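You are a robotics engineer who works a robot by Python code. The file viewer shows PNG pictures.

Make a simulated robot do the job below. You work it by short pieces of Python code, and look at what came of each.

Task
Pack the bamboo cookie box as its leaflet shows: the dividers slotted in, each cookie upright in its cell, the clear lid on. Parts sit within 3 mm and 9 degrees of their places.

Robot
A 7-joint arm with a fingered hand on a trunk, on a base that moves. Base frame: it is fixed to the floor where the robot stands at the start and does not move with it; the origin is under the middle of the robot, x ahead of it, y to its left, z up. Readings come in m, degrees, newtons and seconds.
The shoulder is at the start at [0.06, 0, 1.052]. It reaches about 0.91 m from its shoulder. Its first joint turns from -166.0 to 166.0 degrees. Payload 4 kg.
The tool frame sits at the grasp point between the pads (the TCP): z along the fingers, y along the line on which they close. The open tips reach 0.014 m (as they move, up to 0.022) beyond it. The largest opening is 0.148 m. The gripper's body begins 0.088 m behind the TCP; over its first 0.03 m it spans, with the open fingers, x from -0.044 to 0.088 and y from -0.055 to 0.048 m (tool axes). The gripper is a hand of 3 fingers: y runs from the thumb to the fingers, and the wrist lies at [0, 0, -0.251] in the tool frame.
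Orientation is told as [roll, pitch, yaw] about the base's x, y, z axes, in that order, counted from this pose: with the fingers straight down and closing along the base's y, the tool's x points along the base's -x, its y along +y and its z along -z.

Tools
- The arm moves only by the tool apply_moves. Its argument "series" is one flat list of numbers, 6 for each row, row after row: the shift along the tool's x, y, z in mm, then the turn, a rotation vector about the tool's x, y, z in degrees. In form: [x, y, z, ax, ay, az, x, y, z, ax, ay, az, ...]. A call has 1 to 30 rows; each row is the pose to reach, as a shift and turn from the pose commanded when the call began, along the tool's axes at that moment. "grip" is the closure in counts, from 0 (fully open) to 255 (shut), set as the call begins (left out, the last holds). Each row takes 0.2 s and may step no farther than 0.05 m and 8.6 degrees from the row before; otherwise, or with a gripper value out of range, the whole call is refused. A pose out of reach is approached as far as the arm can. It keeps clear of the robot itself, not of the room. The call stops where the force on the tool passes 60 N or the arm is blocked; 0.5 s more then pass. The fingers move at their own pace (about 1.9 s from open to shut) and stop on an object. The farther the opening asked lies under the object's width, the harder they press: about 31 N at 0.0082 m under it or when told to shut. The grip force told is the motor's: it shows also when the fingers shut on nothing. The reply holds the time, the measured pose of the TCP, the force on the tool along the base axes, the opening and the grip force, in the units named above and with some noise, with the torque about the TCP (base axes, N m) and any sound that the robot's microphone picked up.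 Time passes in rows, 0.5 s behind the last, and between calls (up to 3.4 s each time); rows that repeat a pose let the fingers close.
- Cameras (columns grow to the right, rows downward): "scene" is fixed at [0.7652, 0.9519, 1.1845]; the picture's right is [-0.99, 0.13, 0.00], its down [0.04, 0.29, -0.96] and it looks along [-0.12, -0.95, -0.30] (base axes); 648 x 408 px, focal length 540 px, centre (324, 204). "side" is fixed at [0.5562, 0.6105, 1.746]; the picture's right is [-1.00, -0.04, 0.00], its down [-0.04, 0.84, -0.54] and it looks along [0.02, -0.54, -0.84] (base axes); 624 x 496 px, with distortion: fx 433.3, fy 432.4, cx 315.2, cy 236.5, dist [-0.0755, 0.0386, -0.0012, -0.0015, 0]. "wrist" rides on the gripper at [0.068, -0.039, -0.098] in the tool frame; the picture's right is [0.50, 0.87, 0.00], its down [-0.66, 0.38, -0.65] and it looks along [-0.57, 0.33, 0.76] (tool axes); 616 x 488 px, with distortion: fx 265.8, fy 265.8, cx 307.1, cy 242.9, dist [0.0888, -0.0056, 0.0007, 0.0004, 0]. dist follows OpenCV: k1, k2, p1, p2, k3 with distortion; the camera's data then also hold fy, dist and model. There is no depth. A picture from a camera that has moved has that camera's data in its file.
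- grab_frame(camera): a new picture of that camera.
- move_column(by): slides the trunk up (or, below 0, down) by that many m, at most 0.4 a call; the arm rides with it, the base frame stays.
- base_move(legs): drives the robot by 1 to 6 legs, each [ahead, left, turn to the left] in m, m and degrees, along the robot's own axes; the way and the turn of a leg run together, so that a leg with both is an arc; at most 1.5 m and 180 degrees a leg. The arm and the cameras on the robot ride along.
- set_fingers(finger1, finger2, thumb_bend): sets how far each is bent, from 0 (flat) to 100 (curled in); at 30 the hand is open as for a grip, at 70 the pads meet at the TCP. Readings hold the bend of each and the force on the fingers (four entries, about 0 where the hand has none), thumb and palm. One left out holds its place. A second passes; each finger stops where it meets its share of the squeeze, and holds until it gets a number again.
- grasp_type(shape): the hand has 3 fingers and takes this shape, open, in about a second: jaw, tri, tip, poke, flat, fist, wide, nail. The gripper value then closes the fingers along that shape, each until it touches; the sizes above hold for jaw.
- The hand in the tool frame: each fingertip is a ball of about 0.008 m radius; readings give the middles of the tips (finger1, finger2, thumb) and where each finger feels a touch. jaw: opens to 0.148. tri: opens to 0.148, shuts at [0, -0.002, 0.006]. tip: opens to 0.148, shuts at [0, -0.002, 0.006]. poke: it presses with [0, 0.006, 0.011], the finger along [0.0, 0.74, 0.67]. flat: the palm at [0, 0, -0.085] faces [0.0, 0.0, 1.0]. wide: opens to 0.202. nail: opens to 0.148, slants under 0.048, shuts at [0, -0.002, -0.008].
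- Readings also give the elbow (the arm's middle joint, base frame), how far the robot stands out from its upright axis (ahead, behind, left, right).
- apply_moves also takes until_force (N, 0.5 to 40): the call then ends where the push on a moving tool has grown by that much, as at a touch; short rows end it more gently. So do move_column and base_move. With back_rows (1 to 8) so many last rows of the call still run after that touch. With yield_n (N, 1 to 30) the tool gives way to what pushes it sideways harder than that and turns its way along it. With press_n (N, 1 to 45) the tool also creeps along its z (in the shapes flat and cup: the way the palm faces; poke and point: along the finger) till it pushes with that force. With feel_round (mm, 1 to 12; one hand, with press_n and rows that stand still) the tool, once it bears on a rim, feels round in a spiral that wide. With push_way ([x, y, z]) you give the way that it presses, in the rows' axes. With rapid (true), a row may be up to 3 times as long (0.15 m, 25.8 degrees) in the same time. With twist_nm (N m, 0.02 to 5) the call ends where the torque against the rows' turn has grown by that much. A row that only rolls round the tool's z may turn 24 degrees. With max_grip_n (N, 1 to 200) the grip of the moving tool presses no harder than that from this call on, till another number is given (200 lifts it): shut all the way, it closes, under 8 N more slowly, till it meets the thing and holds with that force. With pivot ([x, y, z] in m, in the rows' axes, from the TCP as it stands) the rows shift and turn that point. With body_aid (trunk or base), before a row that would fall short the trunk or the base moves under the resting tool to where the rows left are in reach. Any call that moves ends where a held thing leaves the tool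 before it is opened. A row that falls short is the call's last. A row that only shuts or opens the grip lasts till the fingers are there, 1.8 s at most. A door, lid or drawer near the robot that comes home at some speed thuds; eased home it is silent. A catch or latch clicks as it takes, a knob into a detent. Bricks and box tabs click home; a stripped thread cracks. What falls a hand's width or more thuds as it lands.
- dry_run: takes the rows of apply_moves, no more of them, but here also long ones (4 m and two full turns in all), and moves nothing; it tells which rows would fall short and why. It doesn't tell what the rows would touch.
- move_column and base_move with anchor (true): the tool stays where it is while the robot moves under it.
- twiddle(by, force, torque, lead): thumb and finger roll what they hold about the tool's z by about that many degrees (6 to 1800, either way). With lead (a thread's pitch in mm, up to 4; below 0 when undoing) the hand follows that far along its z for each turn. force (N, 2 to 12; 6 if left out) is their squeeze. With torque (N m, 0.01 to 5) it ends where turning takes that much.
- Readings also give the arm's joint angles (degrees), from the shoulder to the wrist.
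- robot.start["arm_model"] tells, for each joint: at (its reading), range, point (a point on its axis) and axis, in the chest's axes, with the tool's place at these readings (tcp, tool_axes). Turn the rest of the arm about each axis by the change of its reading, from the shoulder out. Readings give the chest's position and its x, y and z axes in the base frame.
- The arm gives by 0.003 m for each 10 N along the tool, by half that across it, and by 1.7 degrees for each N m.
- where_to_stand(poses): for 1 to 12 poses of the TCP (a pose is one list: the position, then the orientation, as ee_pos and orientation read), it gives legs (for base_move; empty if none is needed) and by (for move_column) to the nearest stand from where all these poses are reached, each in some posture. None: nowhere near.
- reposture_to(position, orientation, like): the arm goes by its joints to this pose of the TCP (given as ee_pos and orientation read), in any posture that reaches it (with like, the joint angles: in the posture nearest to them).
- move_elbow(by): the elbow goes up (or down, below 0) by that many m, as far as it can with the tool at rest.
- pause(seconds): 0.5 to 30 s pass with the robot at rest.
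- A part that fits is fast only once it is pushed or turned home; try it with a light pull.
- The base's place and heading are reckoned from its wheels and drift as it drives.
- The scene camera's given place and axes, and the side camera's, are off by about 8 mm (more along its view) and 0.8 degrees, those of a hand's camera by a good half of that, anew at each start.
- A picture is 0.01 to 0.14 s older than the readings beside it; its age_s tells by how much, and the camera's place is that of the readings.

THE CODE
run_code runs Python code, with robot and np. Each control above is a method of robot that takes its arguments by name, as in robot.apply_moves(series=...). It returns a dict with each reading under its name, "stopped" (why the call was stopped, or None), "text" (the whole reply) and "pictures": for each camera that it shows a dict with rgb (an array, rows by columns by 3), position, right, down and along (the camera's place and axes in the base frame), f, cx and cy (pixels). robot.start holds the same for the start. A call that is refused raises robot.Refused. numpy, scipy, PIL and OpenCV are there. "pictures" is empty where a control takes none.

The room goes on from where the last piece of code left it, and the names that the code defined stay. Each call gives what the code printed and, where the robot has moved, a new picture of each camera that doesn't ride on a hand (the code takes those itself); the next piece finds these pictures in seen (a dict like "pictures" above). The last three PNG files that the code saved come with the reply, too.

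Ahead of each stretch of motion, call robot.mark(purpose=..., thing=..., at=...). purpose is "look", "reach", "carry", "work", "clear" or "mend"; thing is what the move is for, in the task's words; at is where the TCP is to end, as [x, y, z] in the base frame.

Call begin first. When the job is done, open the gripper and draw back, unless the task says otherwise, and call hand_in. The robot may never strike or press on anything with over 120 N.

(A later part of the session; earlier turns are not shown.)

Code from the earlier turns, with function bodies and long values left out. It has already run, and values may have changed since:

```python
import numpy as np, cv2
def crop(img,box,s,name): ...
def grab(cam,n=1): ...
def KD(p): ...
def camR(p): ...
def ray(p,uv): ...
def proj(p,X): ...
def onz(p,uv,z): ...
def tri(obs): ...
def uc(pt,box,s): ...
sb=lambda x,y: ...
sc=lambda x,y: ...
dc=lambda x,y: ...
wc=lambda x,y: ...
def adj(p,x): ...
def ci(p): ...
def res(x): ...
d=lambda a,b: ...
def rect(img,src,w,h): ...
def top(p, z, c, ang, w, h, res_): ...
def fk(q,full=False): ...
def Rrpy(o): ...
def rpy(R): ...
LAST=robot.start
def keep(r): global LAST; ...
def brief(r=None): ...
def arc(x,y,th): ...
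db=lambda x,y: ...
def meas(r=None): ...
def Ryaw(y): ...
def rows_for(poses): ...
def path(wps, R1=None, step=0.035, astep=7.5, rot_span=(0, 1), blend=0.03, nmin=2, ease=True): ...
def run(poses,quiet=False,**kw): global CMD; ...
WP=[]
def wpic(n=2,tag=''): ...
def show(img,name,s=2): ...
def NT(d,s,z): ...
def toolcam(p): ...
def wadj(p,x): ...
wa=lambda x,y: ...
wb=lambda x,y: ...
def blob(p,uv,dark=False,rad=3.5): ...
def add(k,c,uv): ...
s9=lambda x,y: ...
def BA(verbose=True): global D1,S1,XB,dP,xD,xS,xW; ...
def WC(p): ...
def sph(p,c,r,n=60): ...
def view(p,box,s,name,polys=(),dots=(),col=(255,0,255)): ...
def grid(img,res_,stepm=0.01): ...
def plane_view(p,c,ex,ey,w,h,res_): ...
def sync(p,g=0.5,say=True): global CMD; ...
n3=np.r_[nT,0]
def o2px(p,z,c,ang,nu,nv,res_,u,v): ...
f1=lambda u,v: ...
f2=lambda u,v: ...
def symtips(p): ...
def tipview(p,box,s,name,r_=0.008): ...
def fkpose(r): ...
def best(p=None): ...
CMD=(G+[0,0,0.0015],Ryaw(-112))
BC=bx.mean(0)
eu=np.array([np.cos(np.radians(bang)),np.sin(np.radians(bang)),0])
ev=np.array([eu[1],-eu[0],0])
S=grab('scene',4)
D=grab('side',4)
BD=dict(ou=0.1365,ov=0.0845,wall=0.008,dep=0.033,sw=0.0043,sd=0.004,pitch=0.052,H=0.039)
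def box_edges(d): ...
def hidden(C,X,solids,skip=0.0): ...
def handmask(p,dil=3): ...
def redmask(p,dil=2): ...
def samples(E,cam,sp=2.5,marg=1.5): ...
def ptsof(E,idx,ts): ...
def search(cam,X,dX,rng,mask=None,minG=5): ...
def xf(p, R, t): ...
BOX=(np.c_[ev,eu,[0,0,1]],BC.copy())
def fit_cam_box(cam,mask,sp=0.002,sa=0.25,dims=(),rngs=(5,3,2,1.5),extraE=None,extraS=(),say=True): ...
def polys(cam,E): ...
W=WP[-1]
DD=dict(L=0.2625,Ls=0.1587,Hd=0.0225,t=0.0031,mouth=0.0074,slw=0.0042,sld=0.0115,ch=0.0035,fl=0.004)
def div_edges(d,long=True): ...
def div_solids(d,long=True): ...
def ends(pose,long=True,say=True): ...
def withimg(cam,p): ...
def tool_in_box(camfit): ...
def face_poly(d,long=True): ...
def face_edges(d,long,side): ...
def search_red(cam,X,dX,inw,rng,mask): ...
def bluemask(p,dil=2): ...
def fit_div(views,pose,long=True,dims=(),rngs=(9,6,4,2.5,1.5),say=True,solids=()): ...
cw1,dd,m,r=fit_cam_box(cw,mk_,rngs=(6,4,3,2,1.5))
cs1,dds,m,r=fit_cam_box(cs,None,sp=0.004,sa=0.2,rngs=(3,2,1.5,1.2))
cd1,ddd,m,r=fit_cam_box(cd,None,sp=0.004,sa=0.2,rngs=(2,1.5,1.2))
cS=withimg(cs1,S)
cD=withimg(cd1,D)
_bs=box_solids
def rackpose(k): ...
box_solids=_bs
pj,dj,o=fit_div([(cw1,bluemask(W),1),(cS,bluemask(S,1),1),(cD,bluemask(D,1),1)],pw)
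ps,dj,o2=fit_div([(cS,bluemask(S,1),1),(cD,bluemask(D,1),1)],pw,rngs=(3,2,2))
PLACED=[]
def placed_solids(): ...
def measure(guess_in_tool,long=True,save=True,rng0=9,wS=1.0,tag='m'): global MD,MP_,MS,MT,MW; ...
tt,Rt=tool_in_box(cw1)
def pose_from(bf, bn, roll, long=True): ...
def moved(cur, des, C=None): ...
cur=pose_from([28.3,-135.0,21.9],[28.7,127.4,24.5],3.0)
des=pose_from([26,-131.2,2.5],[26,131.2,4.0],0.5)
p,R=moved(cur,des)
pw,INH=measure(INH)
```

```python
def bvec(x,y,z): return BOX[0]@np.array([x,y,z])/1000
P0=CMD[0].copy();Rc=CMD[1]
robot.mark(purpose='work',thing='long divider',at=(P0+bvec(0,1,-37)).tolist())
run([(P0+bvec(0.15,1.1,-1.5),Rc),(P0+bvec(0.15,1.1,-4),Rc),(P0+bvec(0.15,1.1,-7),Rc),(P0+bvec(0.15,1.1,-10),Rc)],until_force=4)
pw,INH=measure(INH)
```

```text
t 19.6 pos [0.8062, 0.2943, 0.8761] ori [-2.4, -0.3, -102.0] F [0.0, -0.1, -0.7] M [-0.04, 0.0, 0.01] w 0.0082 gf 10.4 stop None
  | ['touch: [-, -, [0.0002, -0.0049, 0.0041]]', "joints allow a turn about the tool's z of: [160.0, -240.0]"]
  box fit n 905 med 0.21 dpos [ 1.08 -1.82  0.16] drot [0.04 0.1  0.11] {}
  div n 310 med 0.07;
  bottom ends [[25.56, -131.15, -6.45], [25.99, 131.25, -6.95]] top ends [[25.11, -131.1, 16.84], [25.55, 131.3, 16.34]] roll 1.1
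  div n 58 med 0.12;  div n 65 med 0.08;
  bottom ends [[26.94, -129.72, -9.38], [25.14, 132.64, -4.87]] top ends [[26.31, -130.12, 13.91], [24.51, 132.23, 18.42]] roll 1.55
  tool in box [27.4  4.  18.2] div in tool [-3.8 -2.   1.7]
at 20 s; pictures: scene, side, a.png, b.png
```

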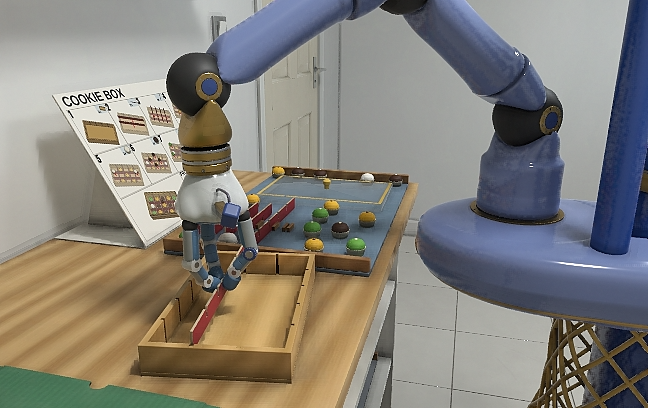

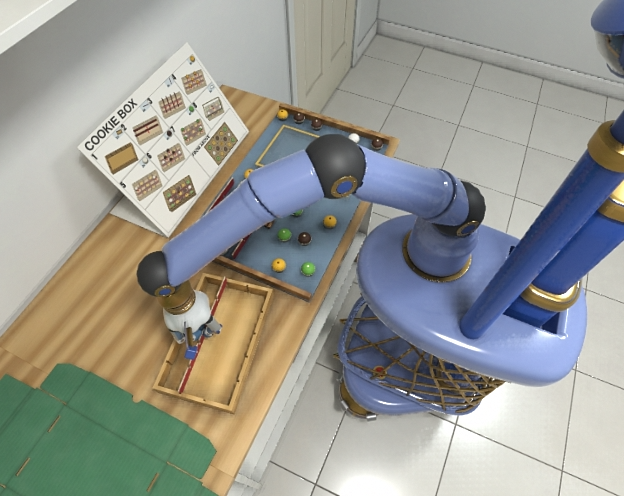

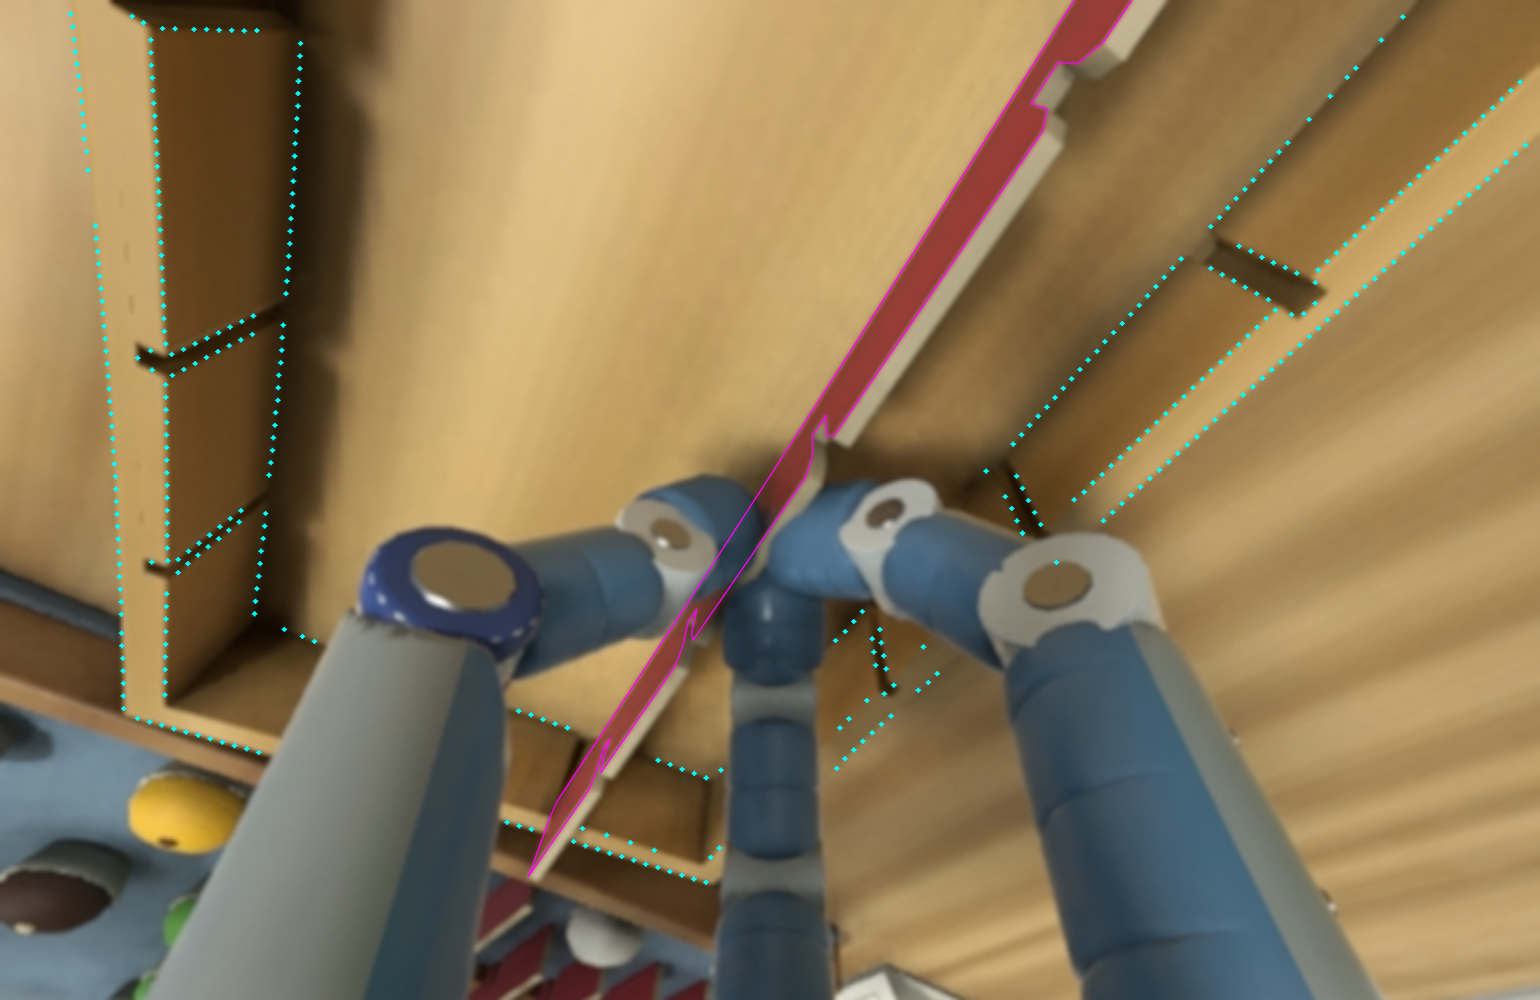

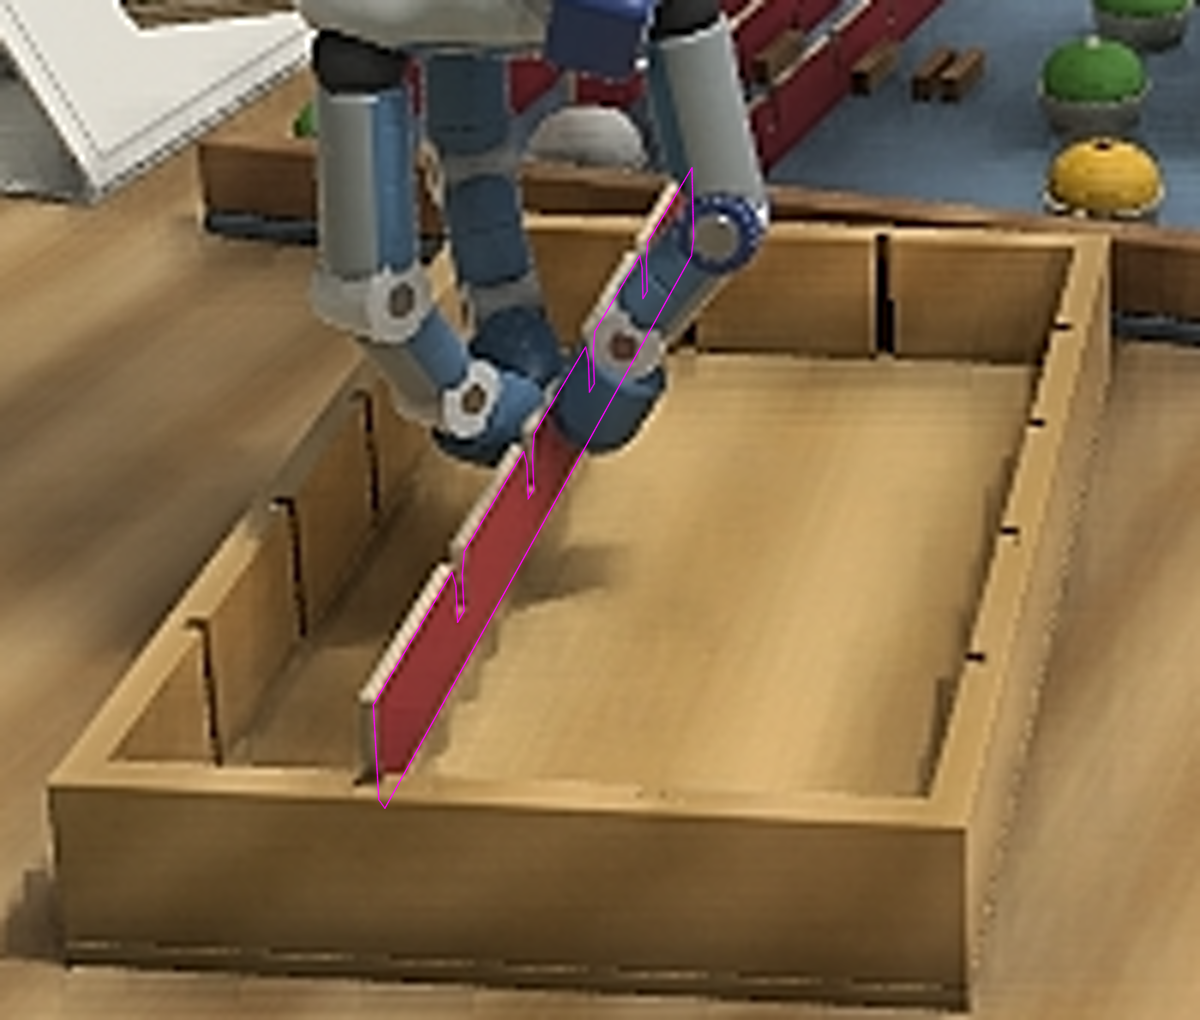

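```python
P0=CMD[0].copy();Rc=CMD[1]
run([(P0+bvec(0.2*min(1,k/2),0,-z),Rc) for k,z in enumerate([5,10,15,20,24,26.5,28,29])],until_force=4)
print(LAST['fingertips'],LAST['finger forces'])
pw,INH=measure(INH)
```

```text
t 21.4 pos [0.806, 0.294, 0.8491] ori [-2.4, -0.3, -102.0] F [0.7, -0.9, 1.5] M [-0.01, 0.05, -0.01] w 0.0083 gf 10.2 stop None
  | ['touch: [-, -, [0.0, -0.0042, 0.005]]', "joints allow a turn about the tool's z of: [170.0, -240.0]"]
[[0.0059, 0.0043, 0.003], [-0.0056, 0.0038, 0.0033], [0.0003, -0.0102, 0.0052]] [0.0, 0.0, 0.0, 0.0, 8.5, 0.0]
  box fit n 851 med 0.27 dpos [ 1.12 -1.13  0.71] drot [0.09 0.08 0.15] {}
  div n 276 med 0.06;
  bottom ends [[26.32, -131.4, -33.89], [26.63, 131.0, -34.01]] top ends [[26.08, -131.38, -10.59], [26.39, 131.01, -10.71]] roll 0.57
  div n 37 med 0.1;  div n 57 med 0.09;
  bottom ends [[27.12, -130.87, -34.95], [26.16, 131.52, -32.14]] top ends [[26.7, -131.12, -11.66], [25.75, 131.26, -8.85]] roll 1.01
  tool in box [28.3  3.7 -9.4] div in tool [-3.9 -2.   1.4]
at 21 s; pictures: scene, side, a.png, b.png
```

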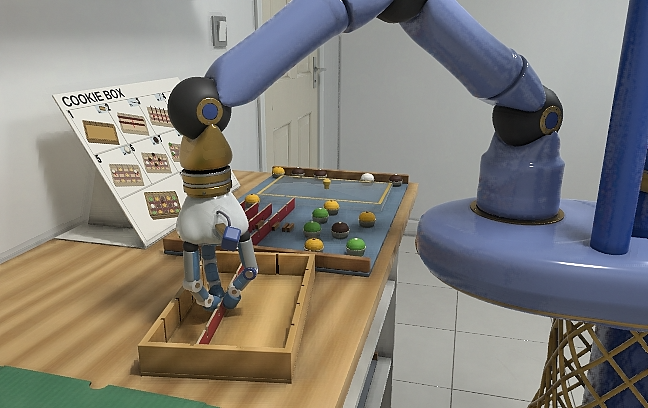

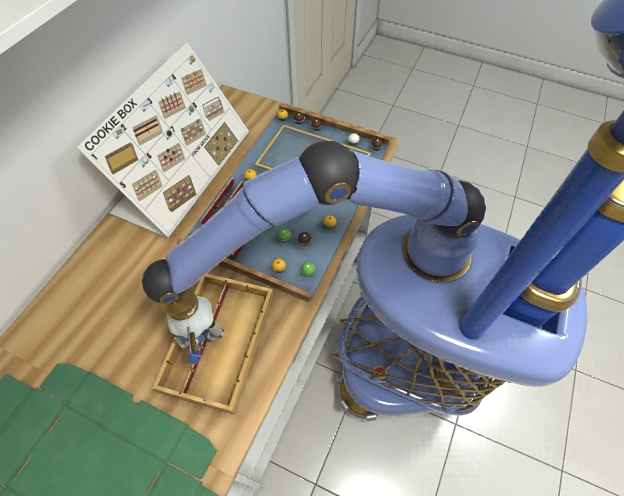

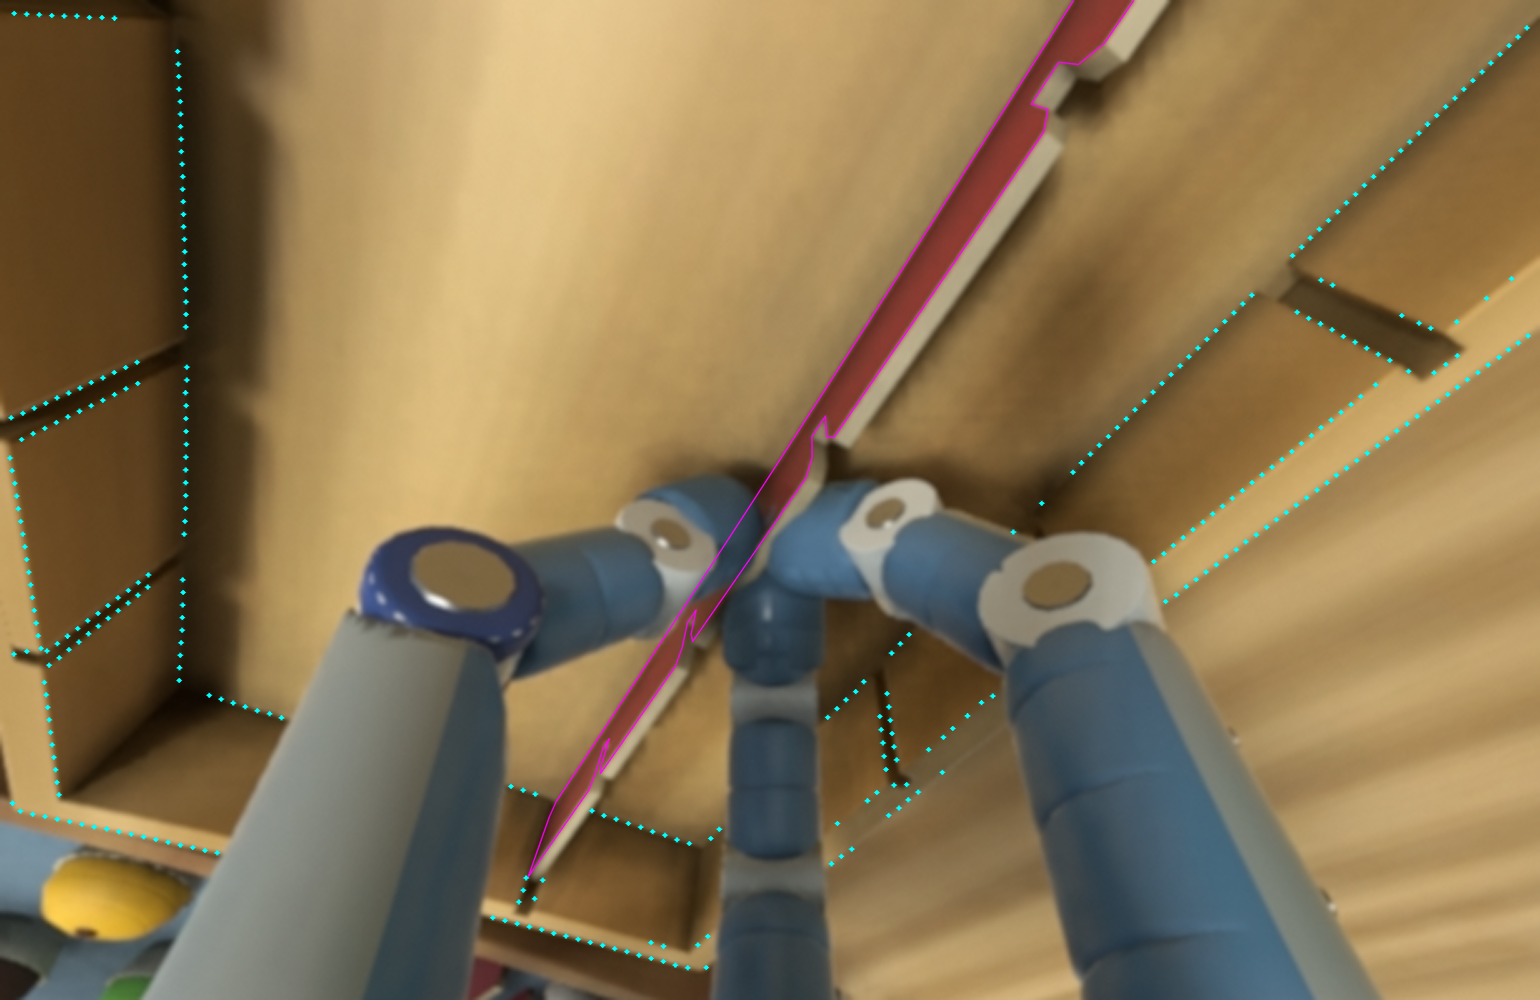

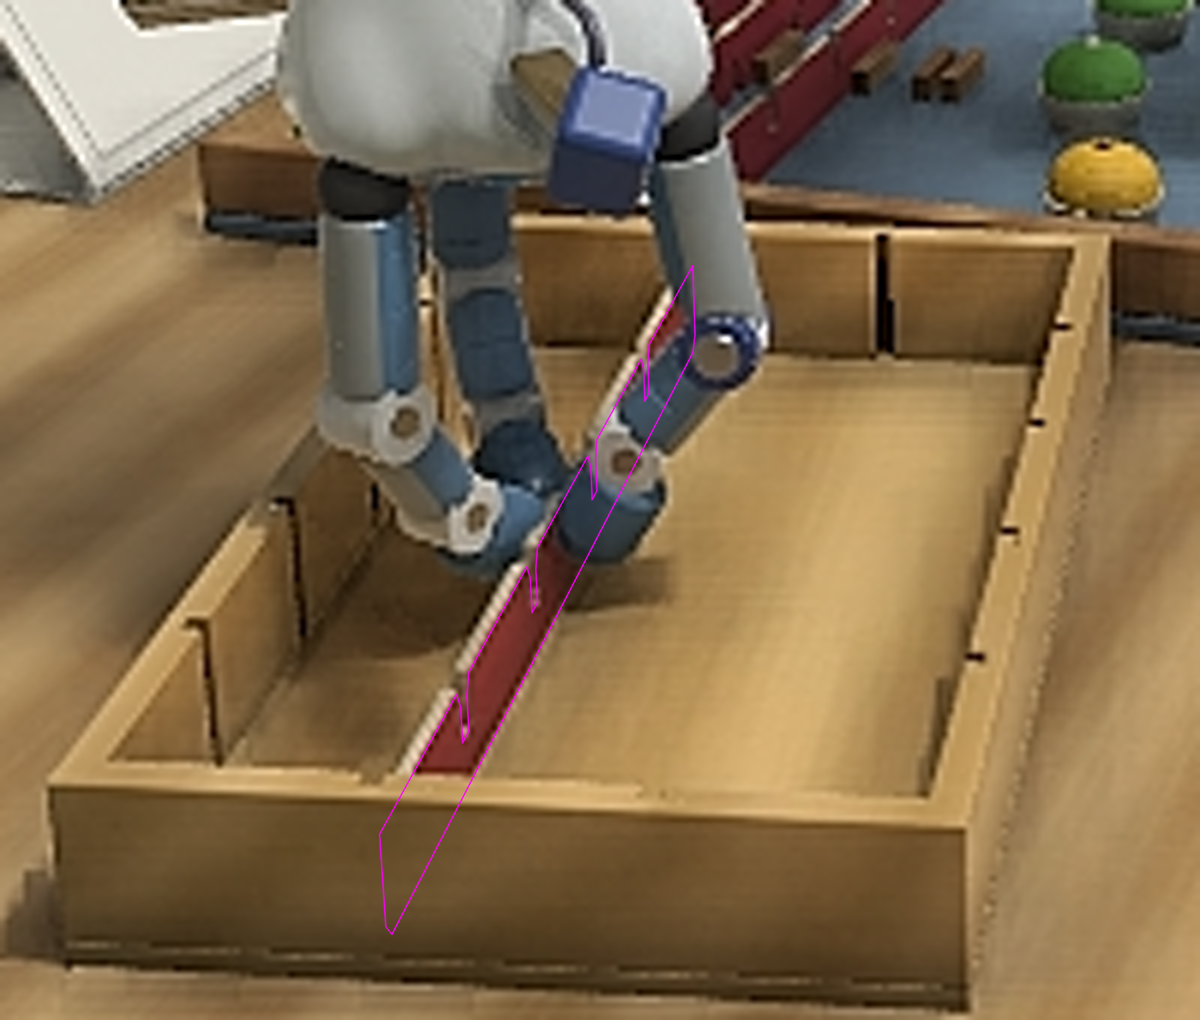

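```python
PLACED.append(((np.eye(3),np.array([0.026,0,-0.034+DD['Hd']])),True))
def release_and_go(wps,R1,grip,thing,nxt,at,hold=2,step=0.04,rot_span=(0.15,0.9),blend=0.05,up=0.0012):
    global CMD
    C0=CMD; robot.mark(purpose='clear',thing=thing,at=[float(v) for v in wps[0]])
    pre=[(C0[0]+[0,0,up*(k+1)/hold],C0[1]) for k in range(hold)]
    CMD=pre[-1]; ps=path([wps[0]],step=0.022); CMD=C0
    run(pre+ps,grip=grip)
    robot.mark(purpose='reach',thing=nxt,at=[float(v) for v in at])
    return run(path(wps[1:],R1,step=step,rot_span=rot_span,blend=blend))
L2c=np.array([0.7243,-0.0302,0.8508]); G=L2c+n3*0.002; G[2]=0.8518
up=CMD[0]+[0,0,0.04]
release_and_go([up,up+[0,-0.02,0.02],G+[0.01,0.03,0.055],G+[0,0,0.024]],Ryaw(-112),215,'long divider','long divider',G,rot_span=(0,0.8),blend=0.08)
def rack_measure(k,tag):
    global box_solids
    W=wpic(3,tag); sync(W,0); p=WC(W); lg=k[0]=='L'
    box_solids=lambda d:[]
    try: po,d_,o=fit_div([(p,None,1)],rackpose(k),lg,rngs=(6,4,2.5,1.5))
    finally: box_solids=_bs
    t,R=toolcam(W); rel=R.T@(po[1]-t); ax=R.T@po[0][:,1]
    print('\n',k,np.round(po[1],4),'in tool',np.round(rel*1000,1),'yaw in tool',np.degrees(np.arctan2(ax[1],ax[0])).round(2),'fk',np.round(fkpose(LAST)[0],4))
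    view(p,(100,0,616,400),2.5,'a.png',polys(xf(p,*po),face_edges(DD,lg,-1)))
    return po,rel
po,rel=rack_measure('L2','L2near')
```

```text
t 23.2 pos [0.8045, 0.2931, 0.8863] ori [-2.2, -0.2, -101.9] F [-0.3, 0.4, 0.8] M [0.0, -0.02, 0.02] w 0.0235 gf 0.0 stop None
  | ["joints allow a turn about the tool's z of: [160.0, -240.0]"]
t 26.2 pos [0.7267, -0.0316, 0.8776] ori [-0.1, 0.0, -112.1] F [-0.4, 0.0, 0.1] M [0.0, -0.03, 0.01] w 0.0235 gf 0.0 stop None
  | ["joints allow a turn about the tool's z of: [210.0, -230.0]"]
  cam tool [ 0.7267 -0.0297  0.8765] [-1.2000e-01 -6.0000e-02 -1.1223e+02] minus cmd [0.5 1.2 0.7] [-0.01  0.13 -0.23]
  div n 302 med 0.06;
 L2 [ 0.7247 -0.03    0.8497] in tool [-1.  -1.7 26.8] yaw in tool 0.13 fk [ 0.7261 -0.0307  0.8777]
at 26 s; pictures: scene, side, a.png
```

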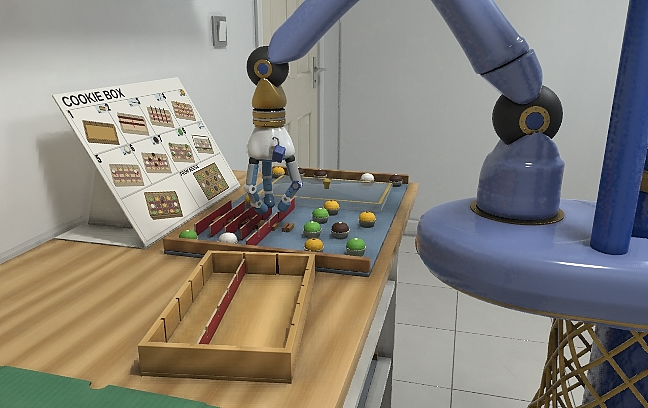

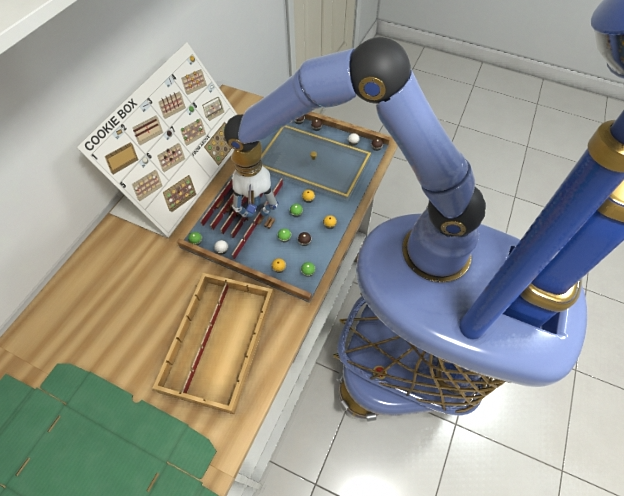

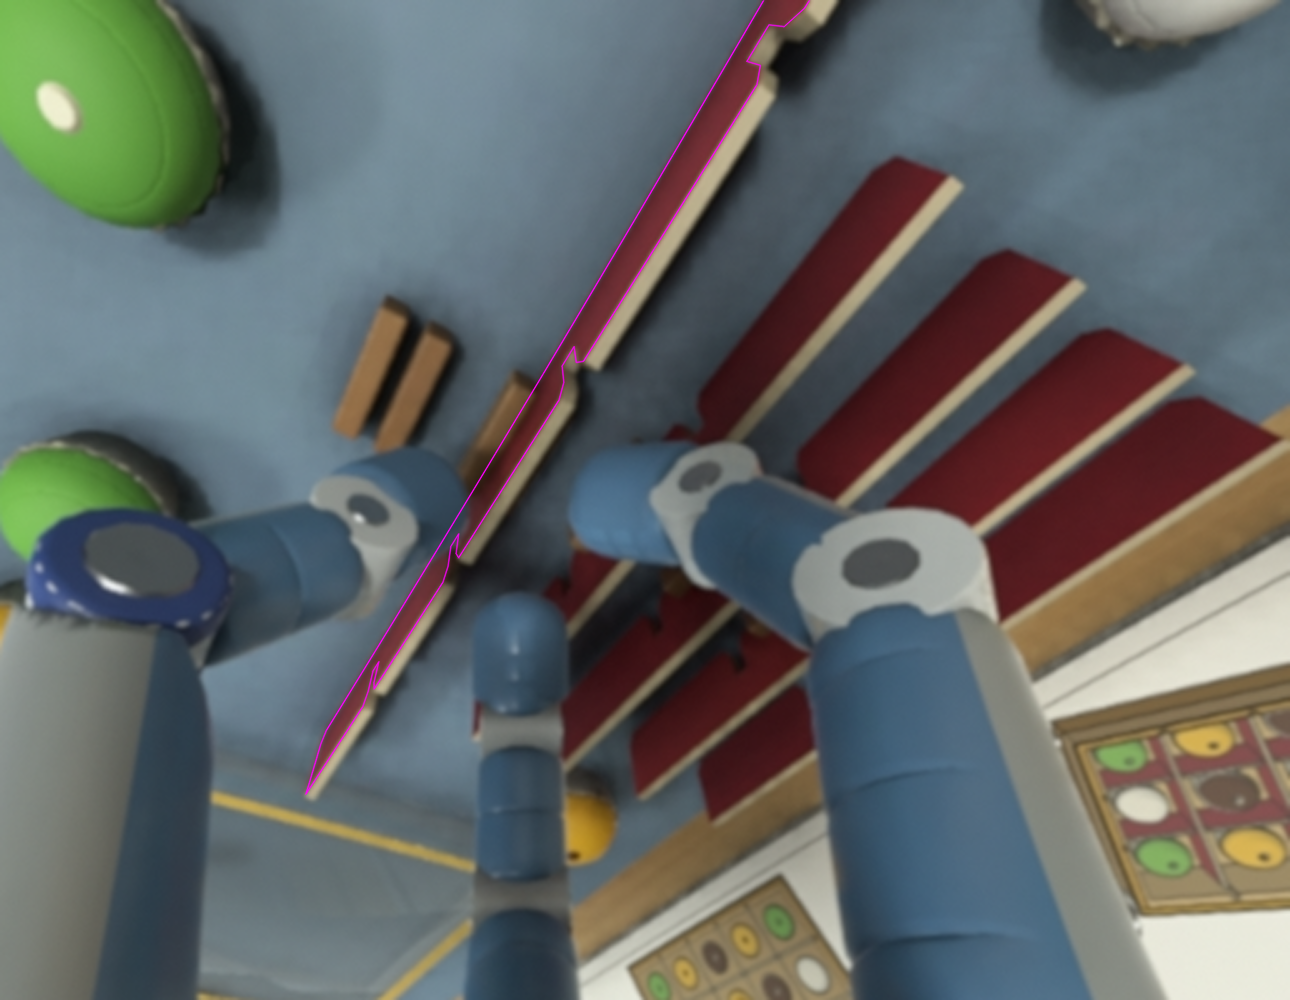

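```python
def pick_div(rel,zt=0.0012):
    global CMD
    Gp=CMD[0]+CMD[1]@(rel-np.array([0,-0.002,zt]))
    run(path([Gp],step=0.012))
    run([CMD]*3,grip=245,max_grip_n=12)
    print(LAST['fingertips'],LAST['finger forces'])
    return Gp
Gp=pick_div(rel)
W=wpic(2,'L2grip'); show(W['rgb'],'a.png')
ok=LAST['finger_force']>6
if ok:
    T=BC+ev*(-0.026+0.001)+eu*0.001; T[2]=0.897
    robot.mark(purpose='carry',thing='long divider',at=[float(T[0]),float(T[1]),0.849])
    run(path([CMD[0]+[0,0,0.045]],step=0.014))
    print(LAST['fingertips'],LAST['finger forces'])
    W=wpic(2,'L2lift'); show(W['rgb'],'b.png')
```

```text
t 27.3 pos [0.7267, -0.0332, 0.8521] ori [0.0, 0.0, -112.1] F [0.4, 0.8, -0.1] M [0.0, -0.02, -0.03] w 0.0235 gf 0.1 stop None
  | ["joints allow a turn about the tool's z of: [210.0, -230.0]"]
t 28.9 pos [0.7267, -0.033, 0.8517] ori [0.0, 0.0, -112.1] F [-0.5, -0.1, -0.8] M [-0.01, 0.03, 0.0] w 0.0113 gf 8.3 stop None
  | ['mean force: [0.09, -0.6, -0.01]', 'touch: [[0.0032, 0.0013, 0.003], -, [-0.0001, -0.0046, 0.0045]]', "joints allow a turn about the tool's z of: [210.0, -230.0]"]
[[0.0059, 0.0036, 0.0021], [-0.0061, 0.0045, 0.0037], [0.0001, -0.0104, 0.004]] [6.0, 0.0, 0.0, 0.0, 5.4, 0.0]
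t 30.1 pos [0.7264, -0.0333, 0.8968] ori [0.0, 0.0, -112.1] F [0.5, -0.2, -0.1] M [0.0, 0.0, 0.04] w 0.0113 gf 7.8 stop None
  | ['touch: [-, -, [-0.0014, -0.0056, 0.004]]', "joints allow a turn about the tool's z of: [210.0, -230.0]"]
[[0.0059, 0.0036, 0.0021], [-0.0061, 0.0045, 0.0037], [0.0001, -0.0104, 0.004]] [0.0, 0.1, 0.0, 0.0, 5.1, 0.0]
at 30 s; pictures: scene, side, a.png, b.png
```

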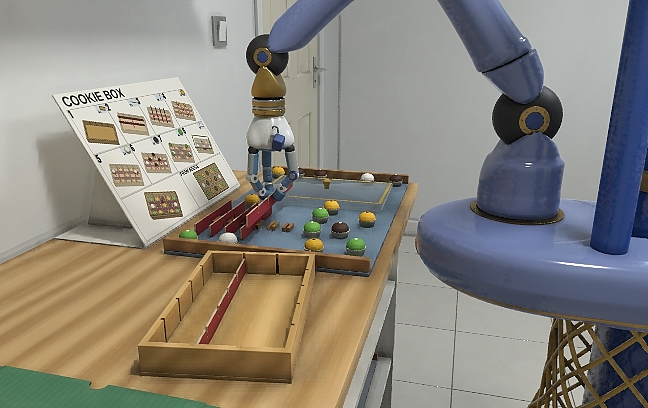

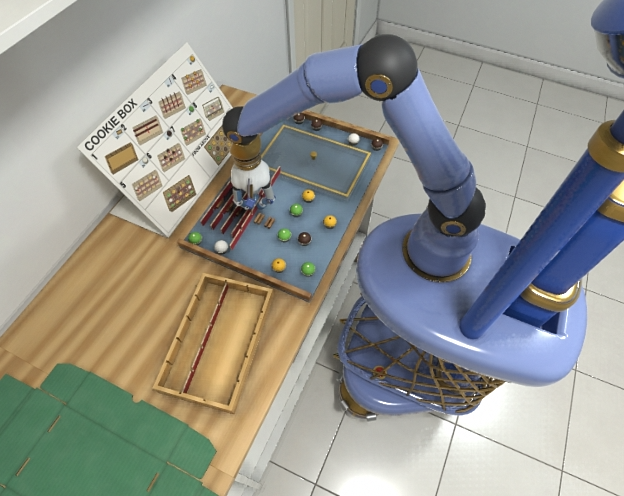

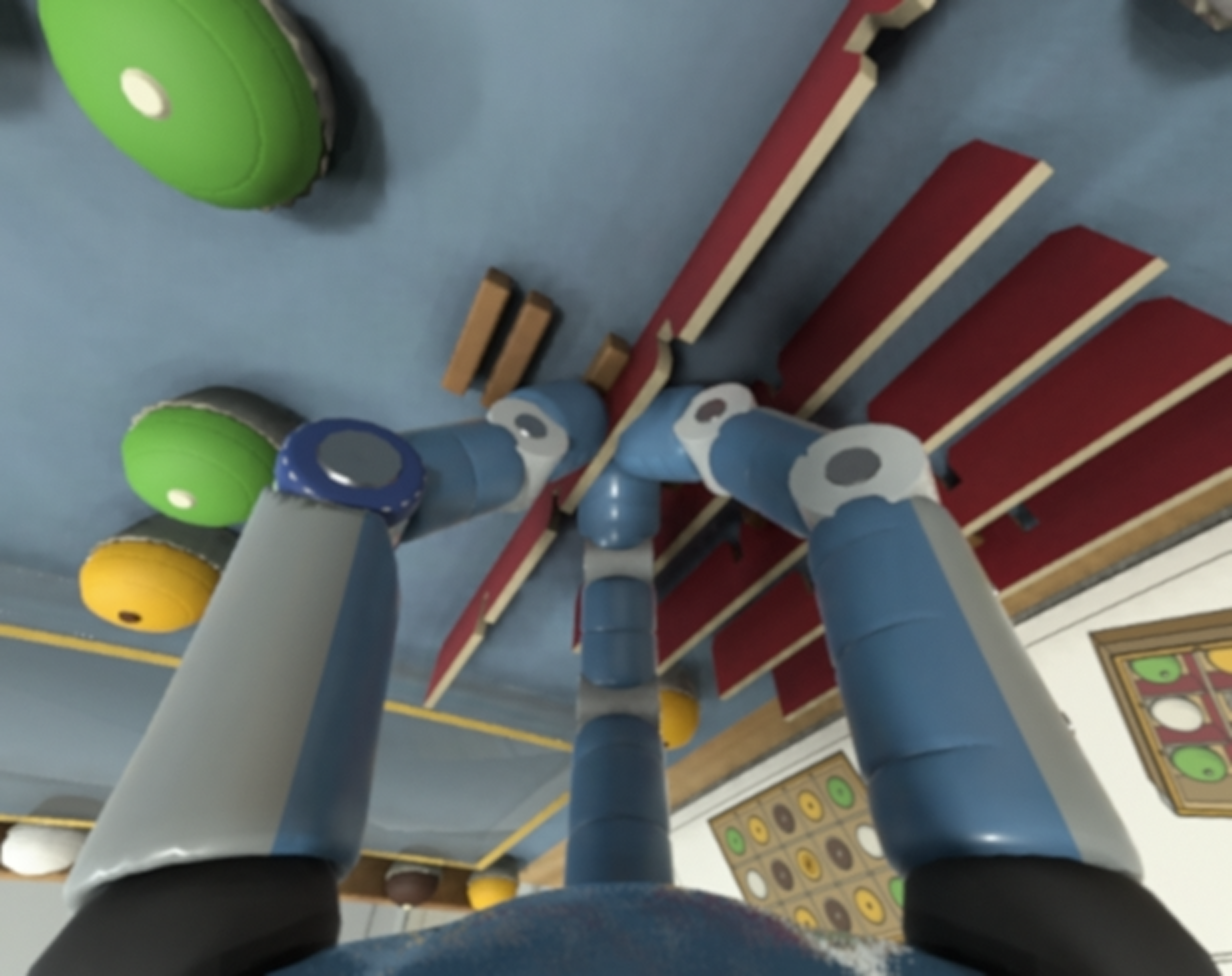

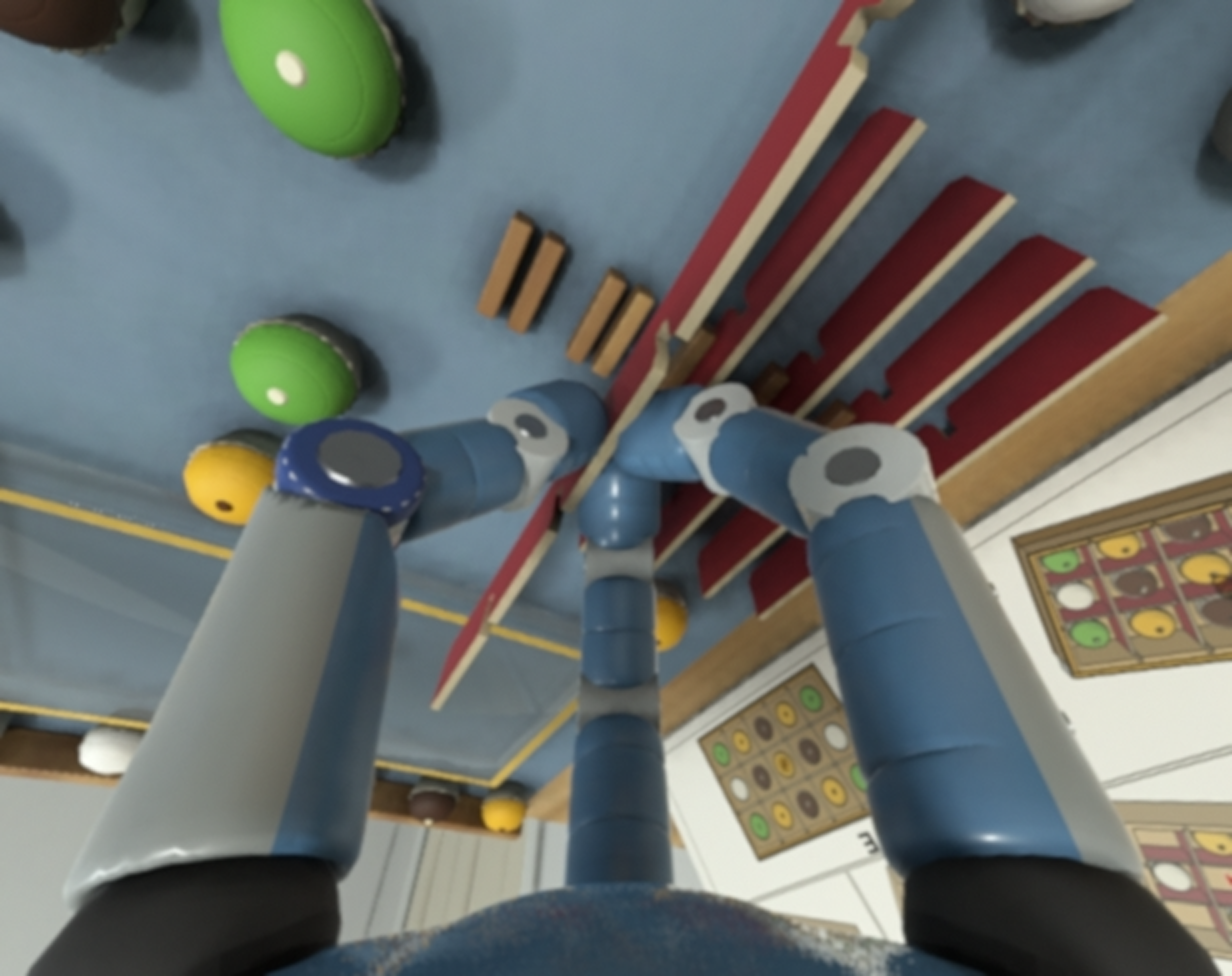

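```python
BOX=(BOX[0],BOX[1]-bvec(1.4,-1.4,0.4))
def inhand(W,long,guess=None):
    global box_solids
    t,R=toolcam(W); c=xf(WC(W),R,t)
    g=guess or (np.array([[0,1.,0],[1,0,0],[0,0,-1]]).T,np.array([0,-0.002,0.001]))
    box_solids=lambda d:[]
    try: po,_,o=fit_div([(c,bluemask(W),1)],g,long)
    finally: box_solids=_bs
    print('\n in hand',np.round(po[1]*1000,1),'long axis',np.round(po[0][:,1],3),'up',np.round(po[0][:,2],3))
    view(c,(100,0,616,400),2.5,'c.png',polys(xf(c,*po),face_edges(DD,long,-1)))
    return po
def tool_for(des,inh):
    R=BOX[0]@des[0]@inh[0].T; return BOX[0]@des[1]+BOX[1]-R@inh[1],R
INH=inhand(WP[-1],True)
des=pose_from([-26,-131.2,7],[-26,131.2,7.5],0)
p,R=tool_for(des,INH); print(p,rpy(R))
```

```text
div n 330 med 0.07;
 in hand [ 0.1 -2.5 -0.5] long axis [ 1.    -0.019  0.005] up [ 0.004 -0.056 -0.998]
[0.7549159  0.30161235 0.88719616] [  -3.18529107    0.34781279 -103.11325799]
at 30 s; pictures: c.png
```

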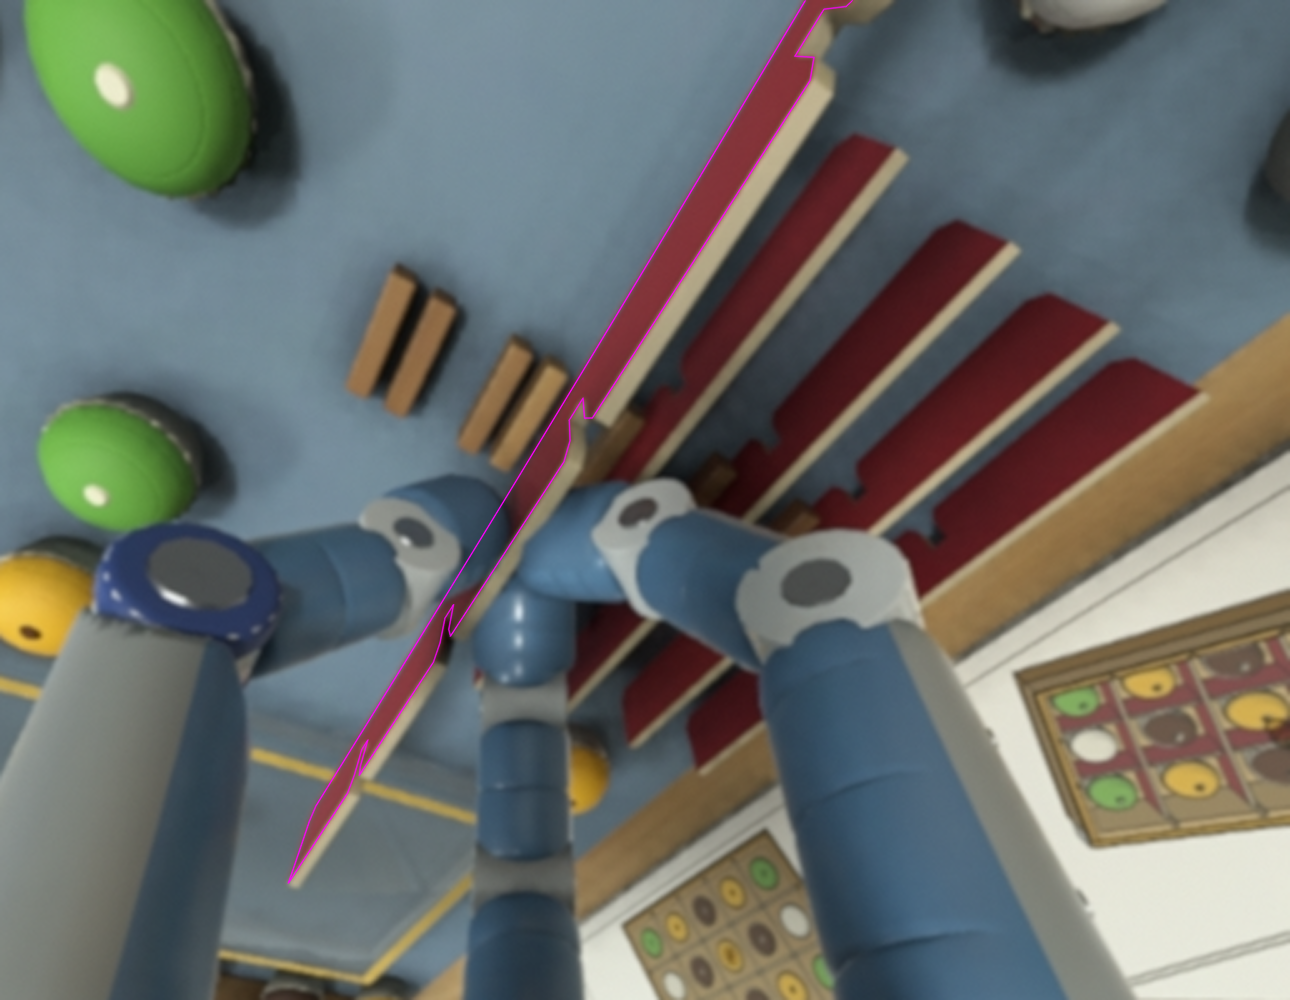

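```python
def carry(p,R,lift=0.022,step=0.03):
    a=CMD[0].copy(); z=max(a[2],p[2])+lift
    w1=a+(p-a)*0.2; w1[2]=z; w2=a+(p-a)*0.9; w2[2]=z
    return run(path([w1,w2,p],R,step=step,blend=0.06,rot_span=(0.05,0.85)))
carry(p,R,0.018)
pw,INH=measure(INH)
```

```text
t 33.7 pos [0.7566, 0.3025, 0.8881] ori [-3.0, 0.4, -103.1] F [-0.4, 0.4, -0.1] M [-0.02, 0.02, 0.02] w 0.0113 gf 8.3 stop None
  | ['touch: [-, -, [-0.0005, -0.0047, 0.0034]]', "joints allow a turn about the tool's z of: [170.0, -250.0]"]
  box fit n 741 med 0.25 dpos [-0.56 -0.05  0.45] drot [-0.01  0.41 -0.05] {}
  div n 327 med 0.06;
  bottom ends [[-24.42, -129.39, 8.34], [-24.68, 133.01, 8.42]] top ends [[-24.42, -129.4, 31.64], [-24.69, 133.0, 31.72]] roll 0.0
  div n 64 med 0.09;  div n 59 med 0.12;
  bottom ends [[-25.28, -124.13, 10.68], [-25.13, 138.26, 8.03]] top ends [[-25.48, -123.9, 33.98], [-25.32, 138.49, 31.33]] roll 0.48
  tool in box [-22.2   1.6  31.3] div in tool [ 0.2 -2.4 -0.2]
at 34 s; pictures: scene, side, a.png, b.png
```

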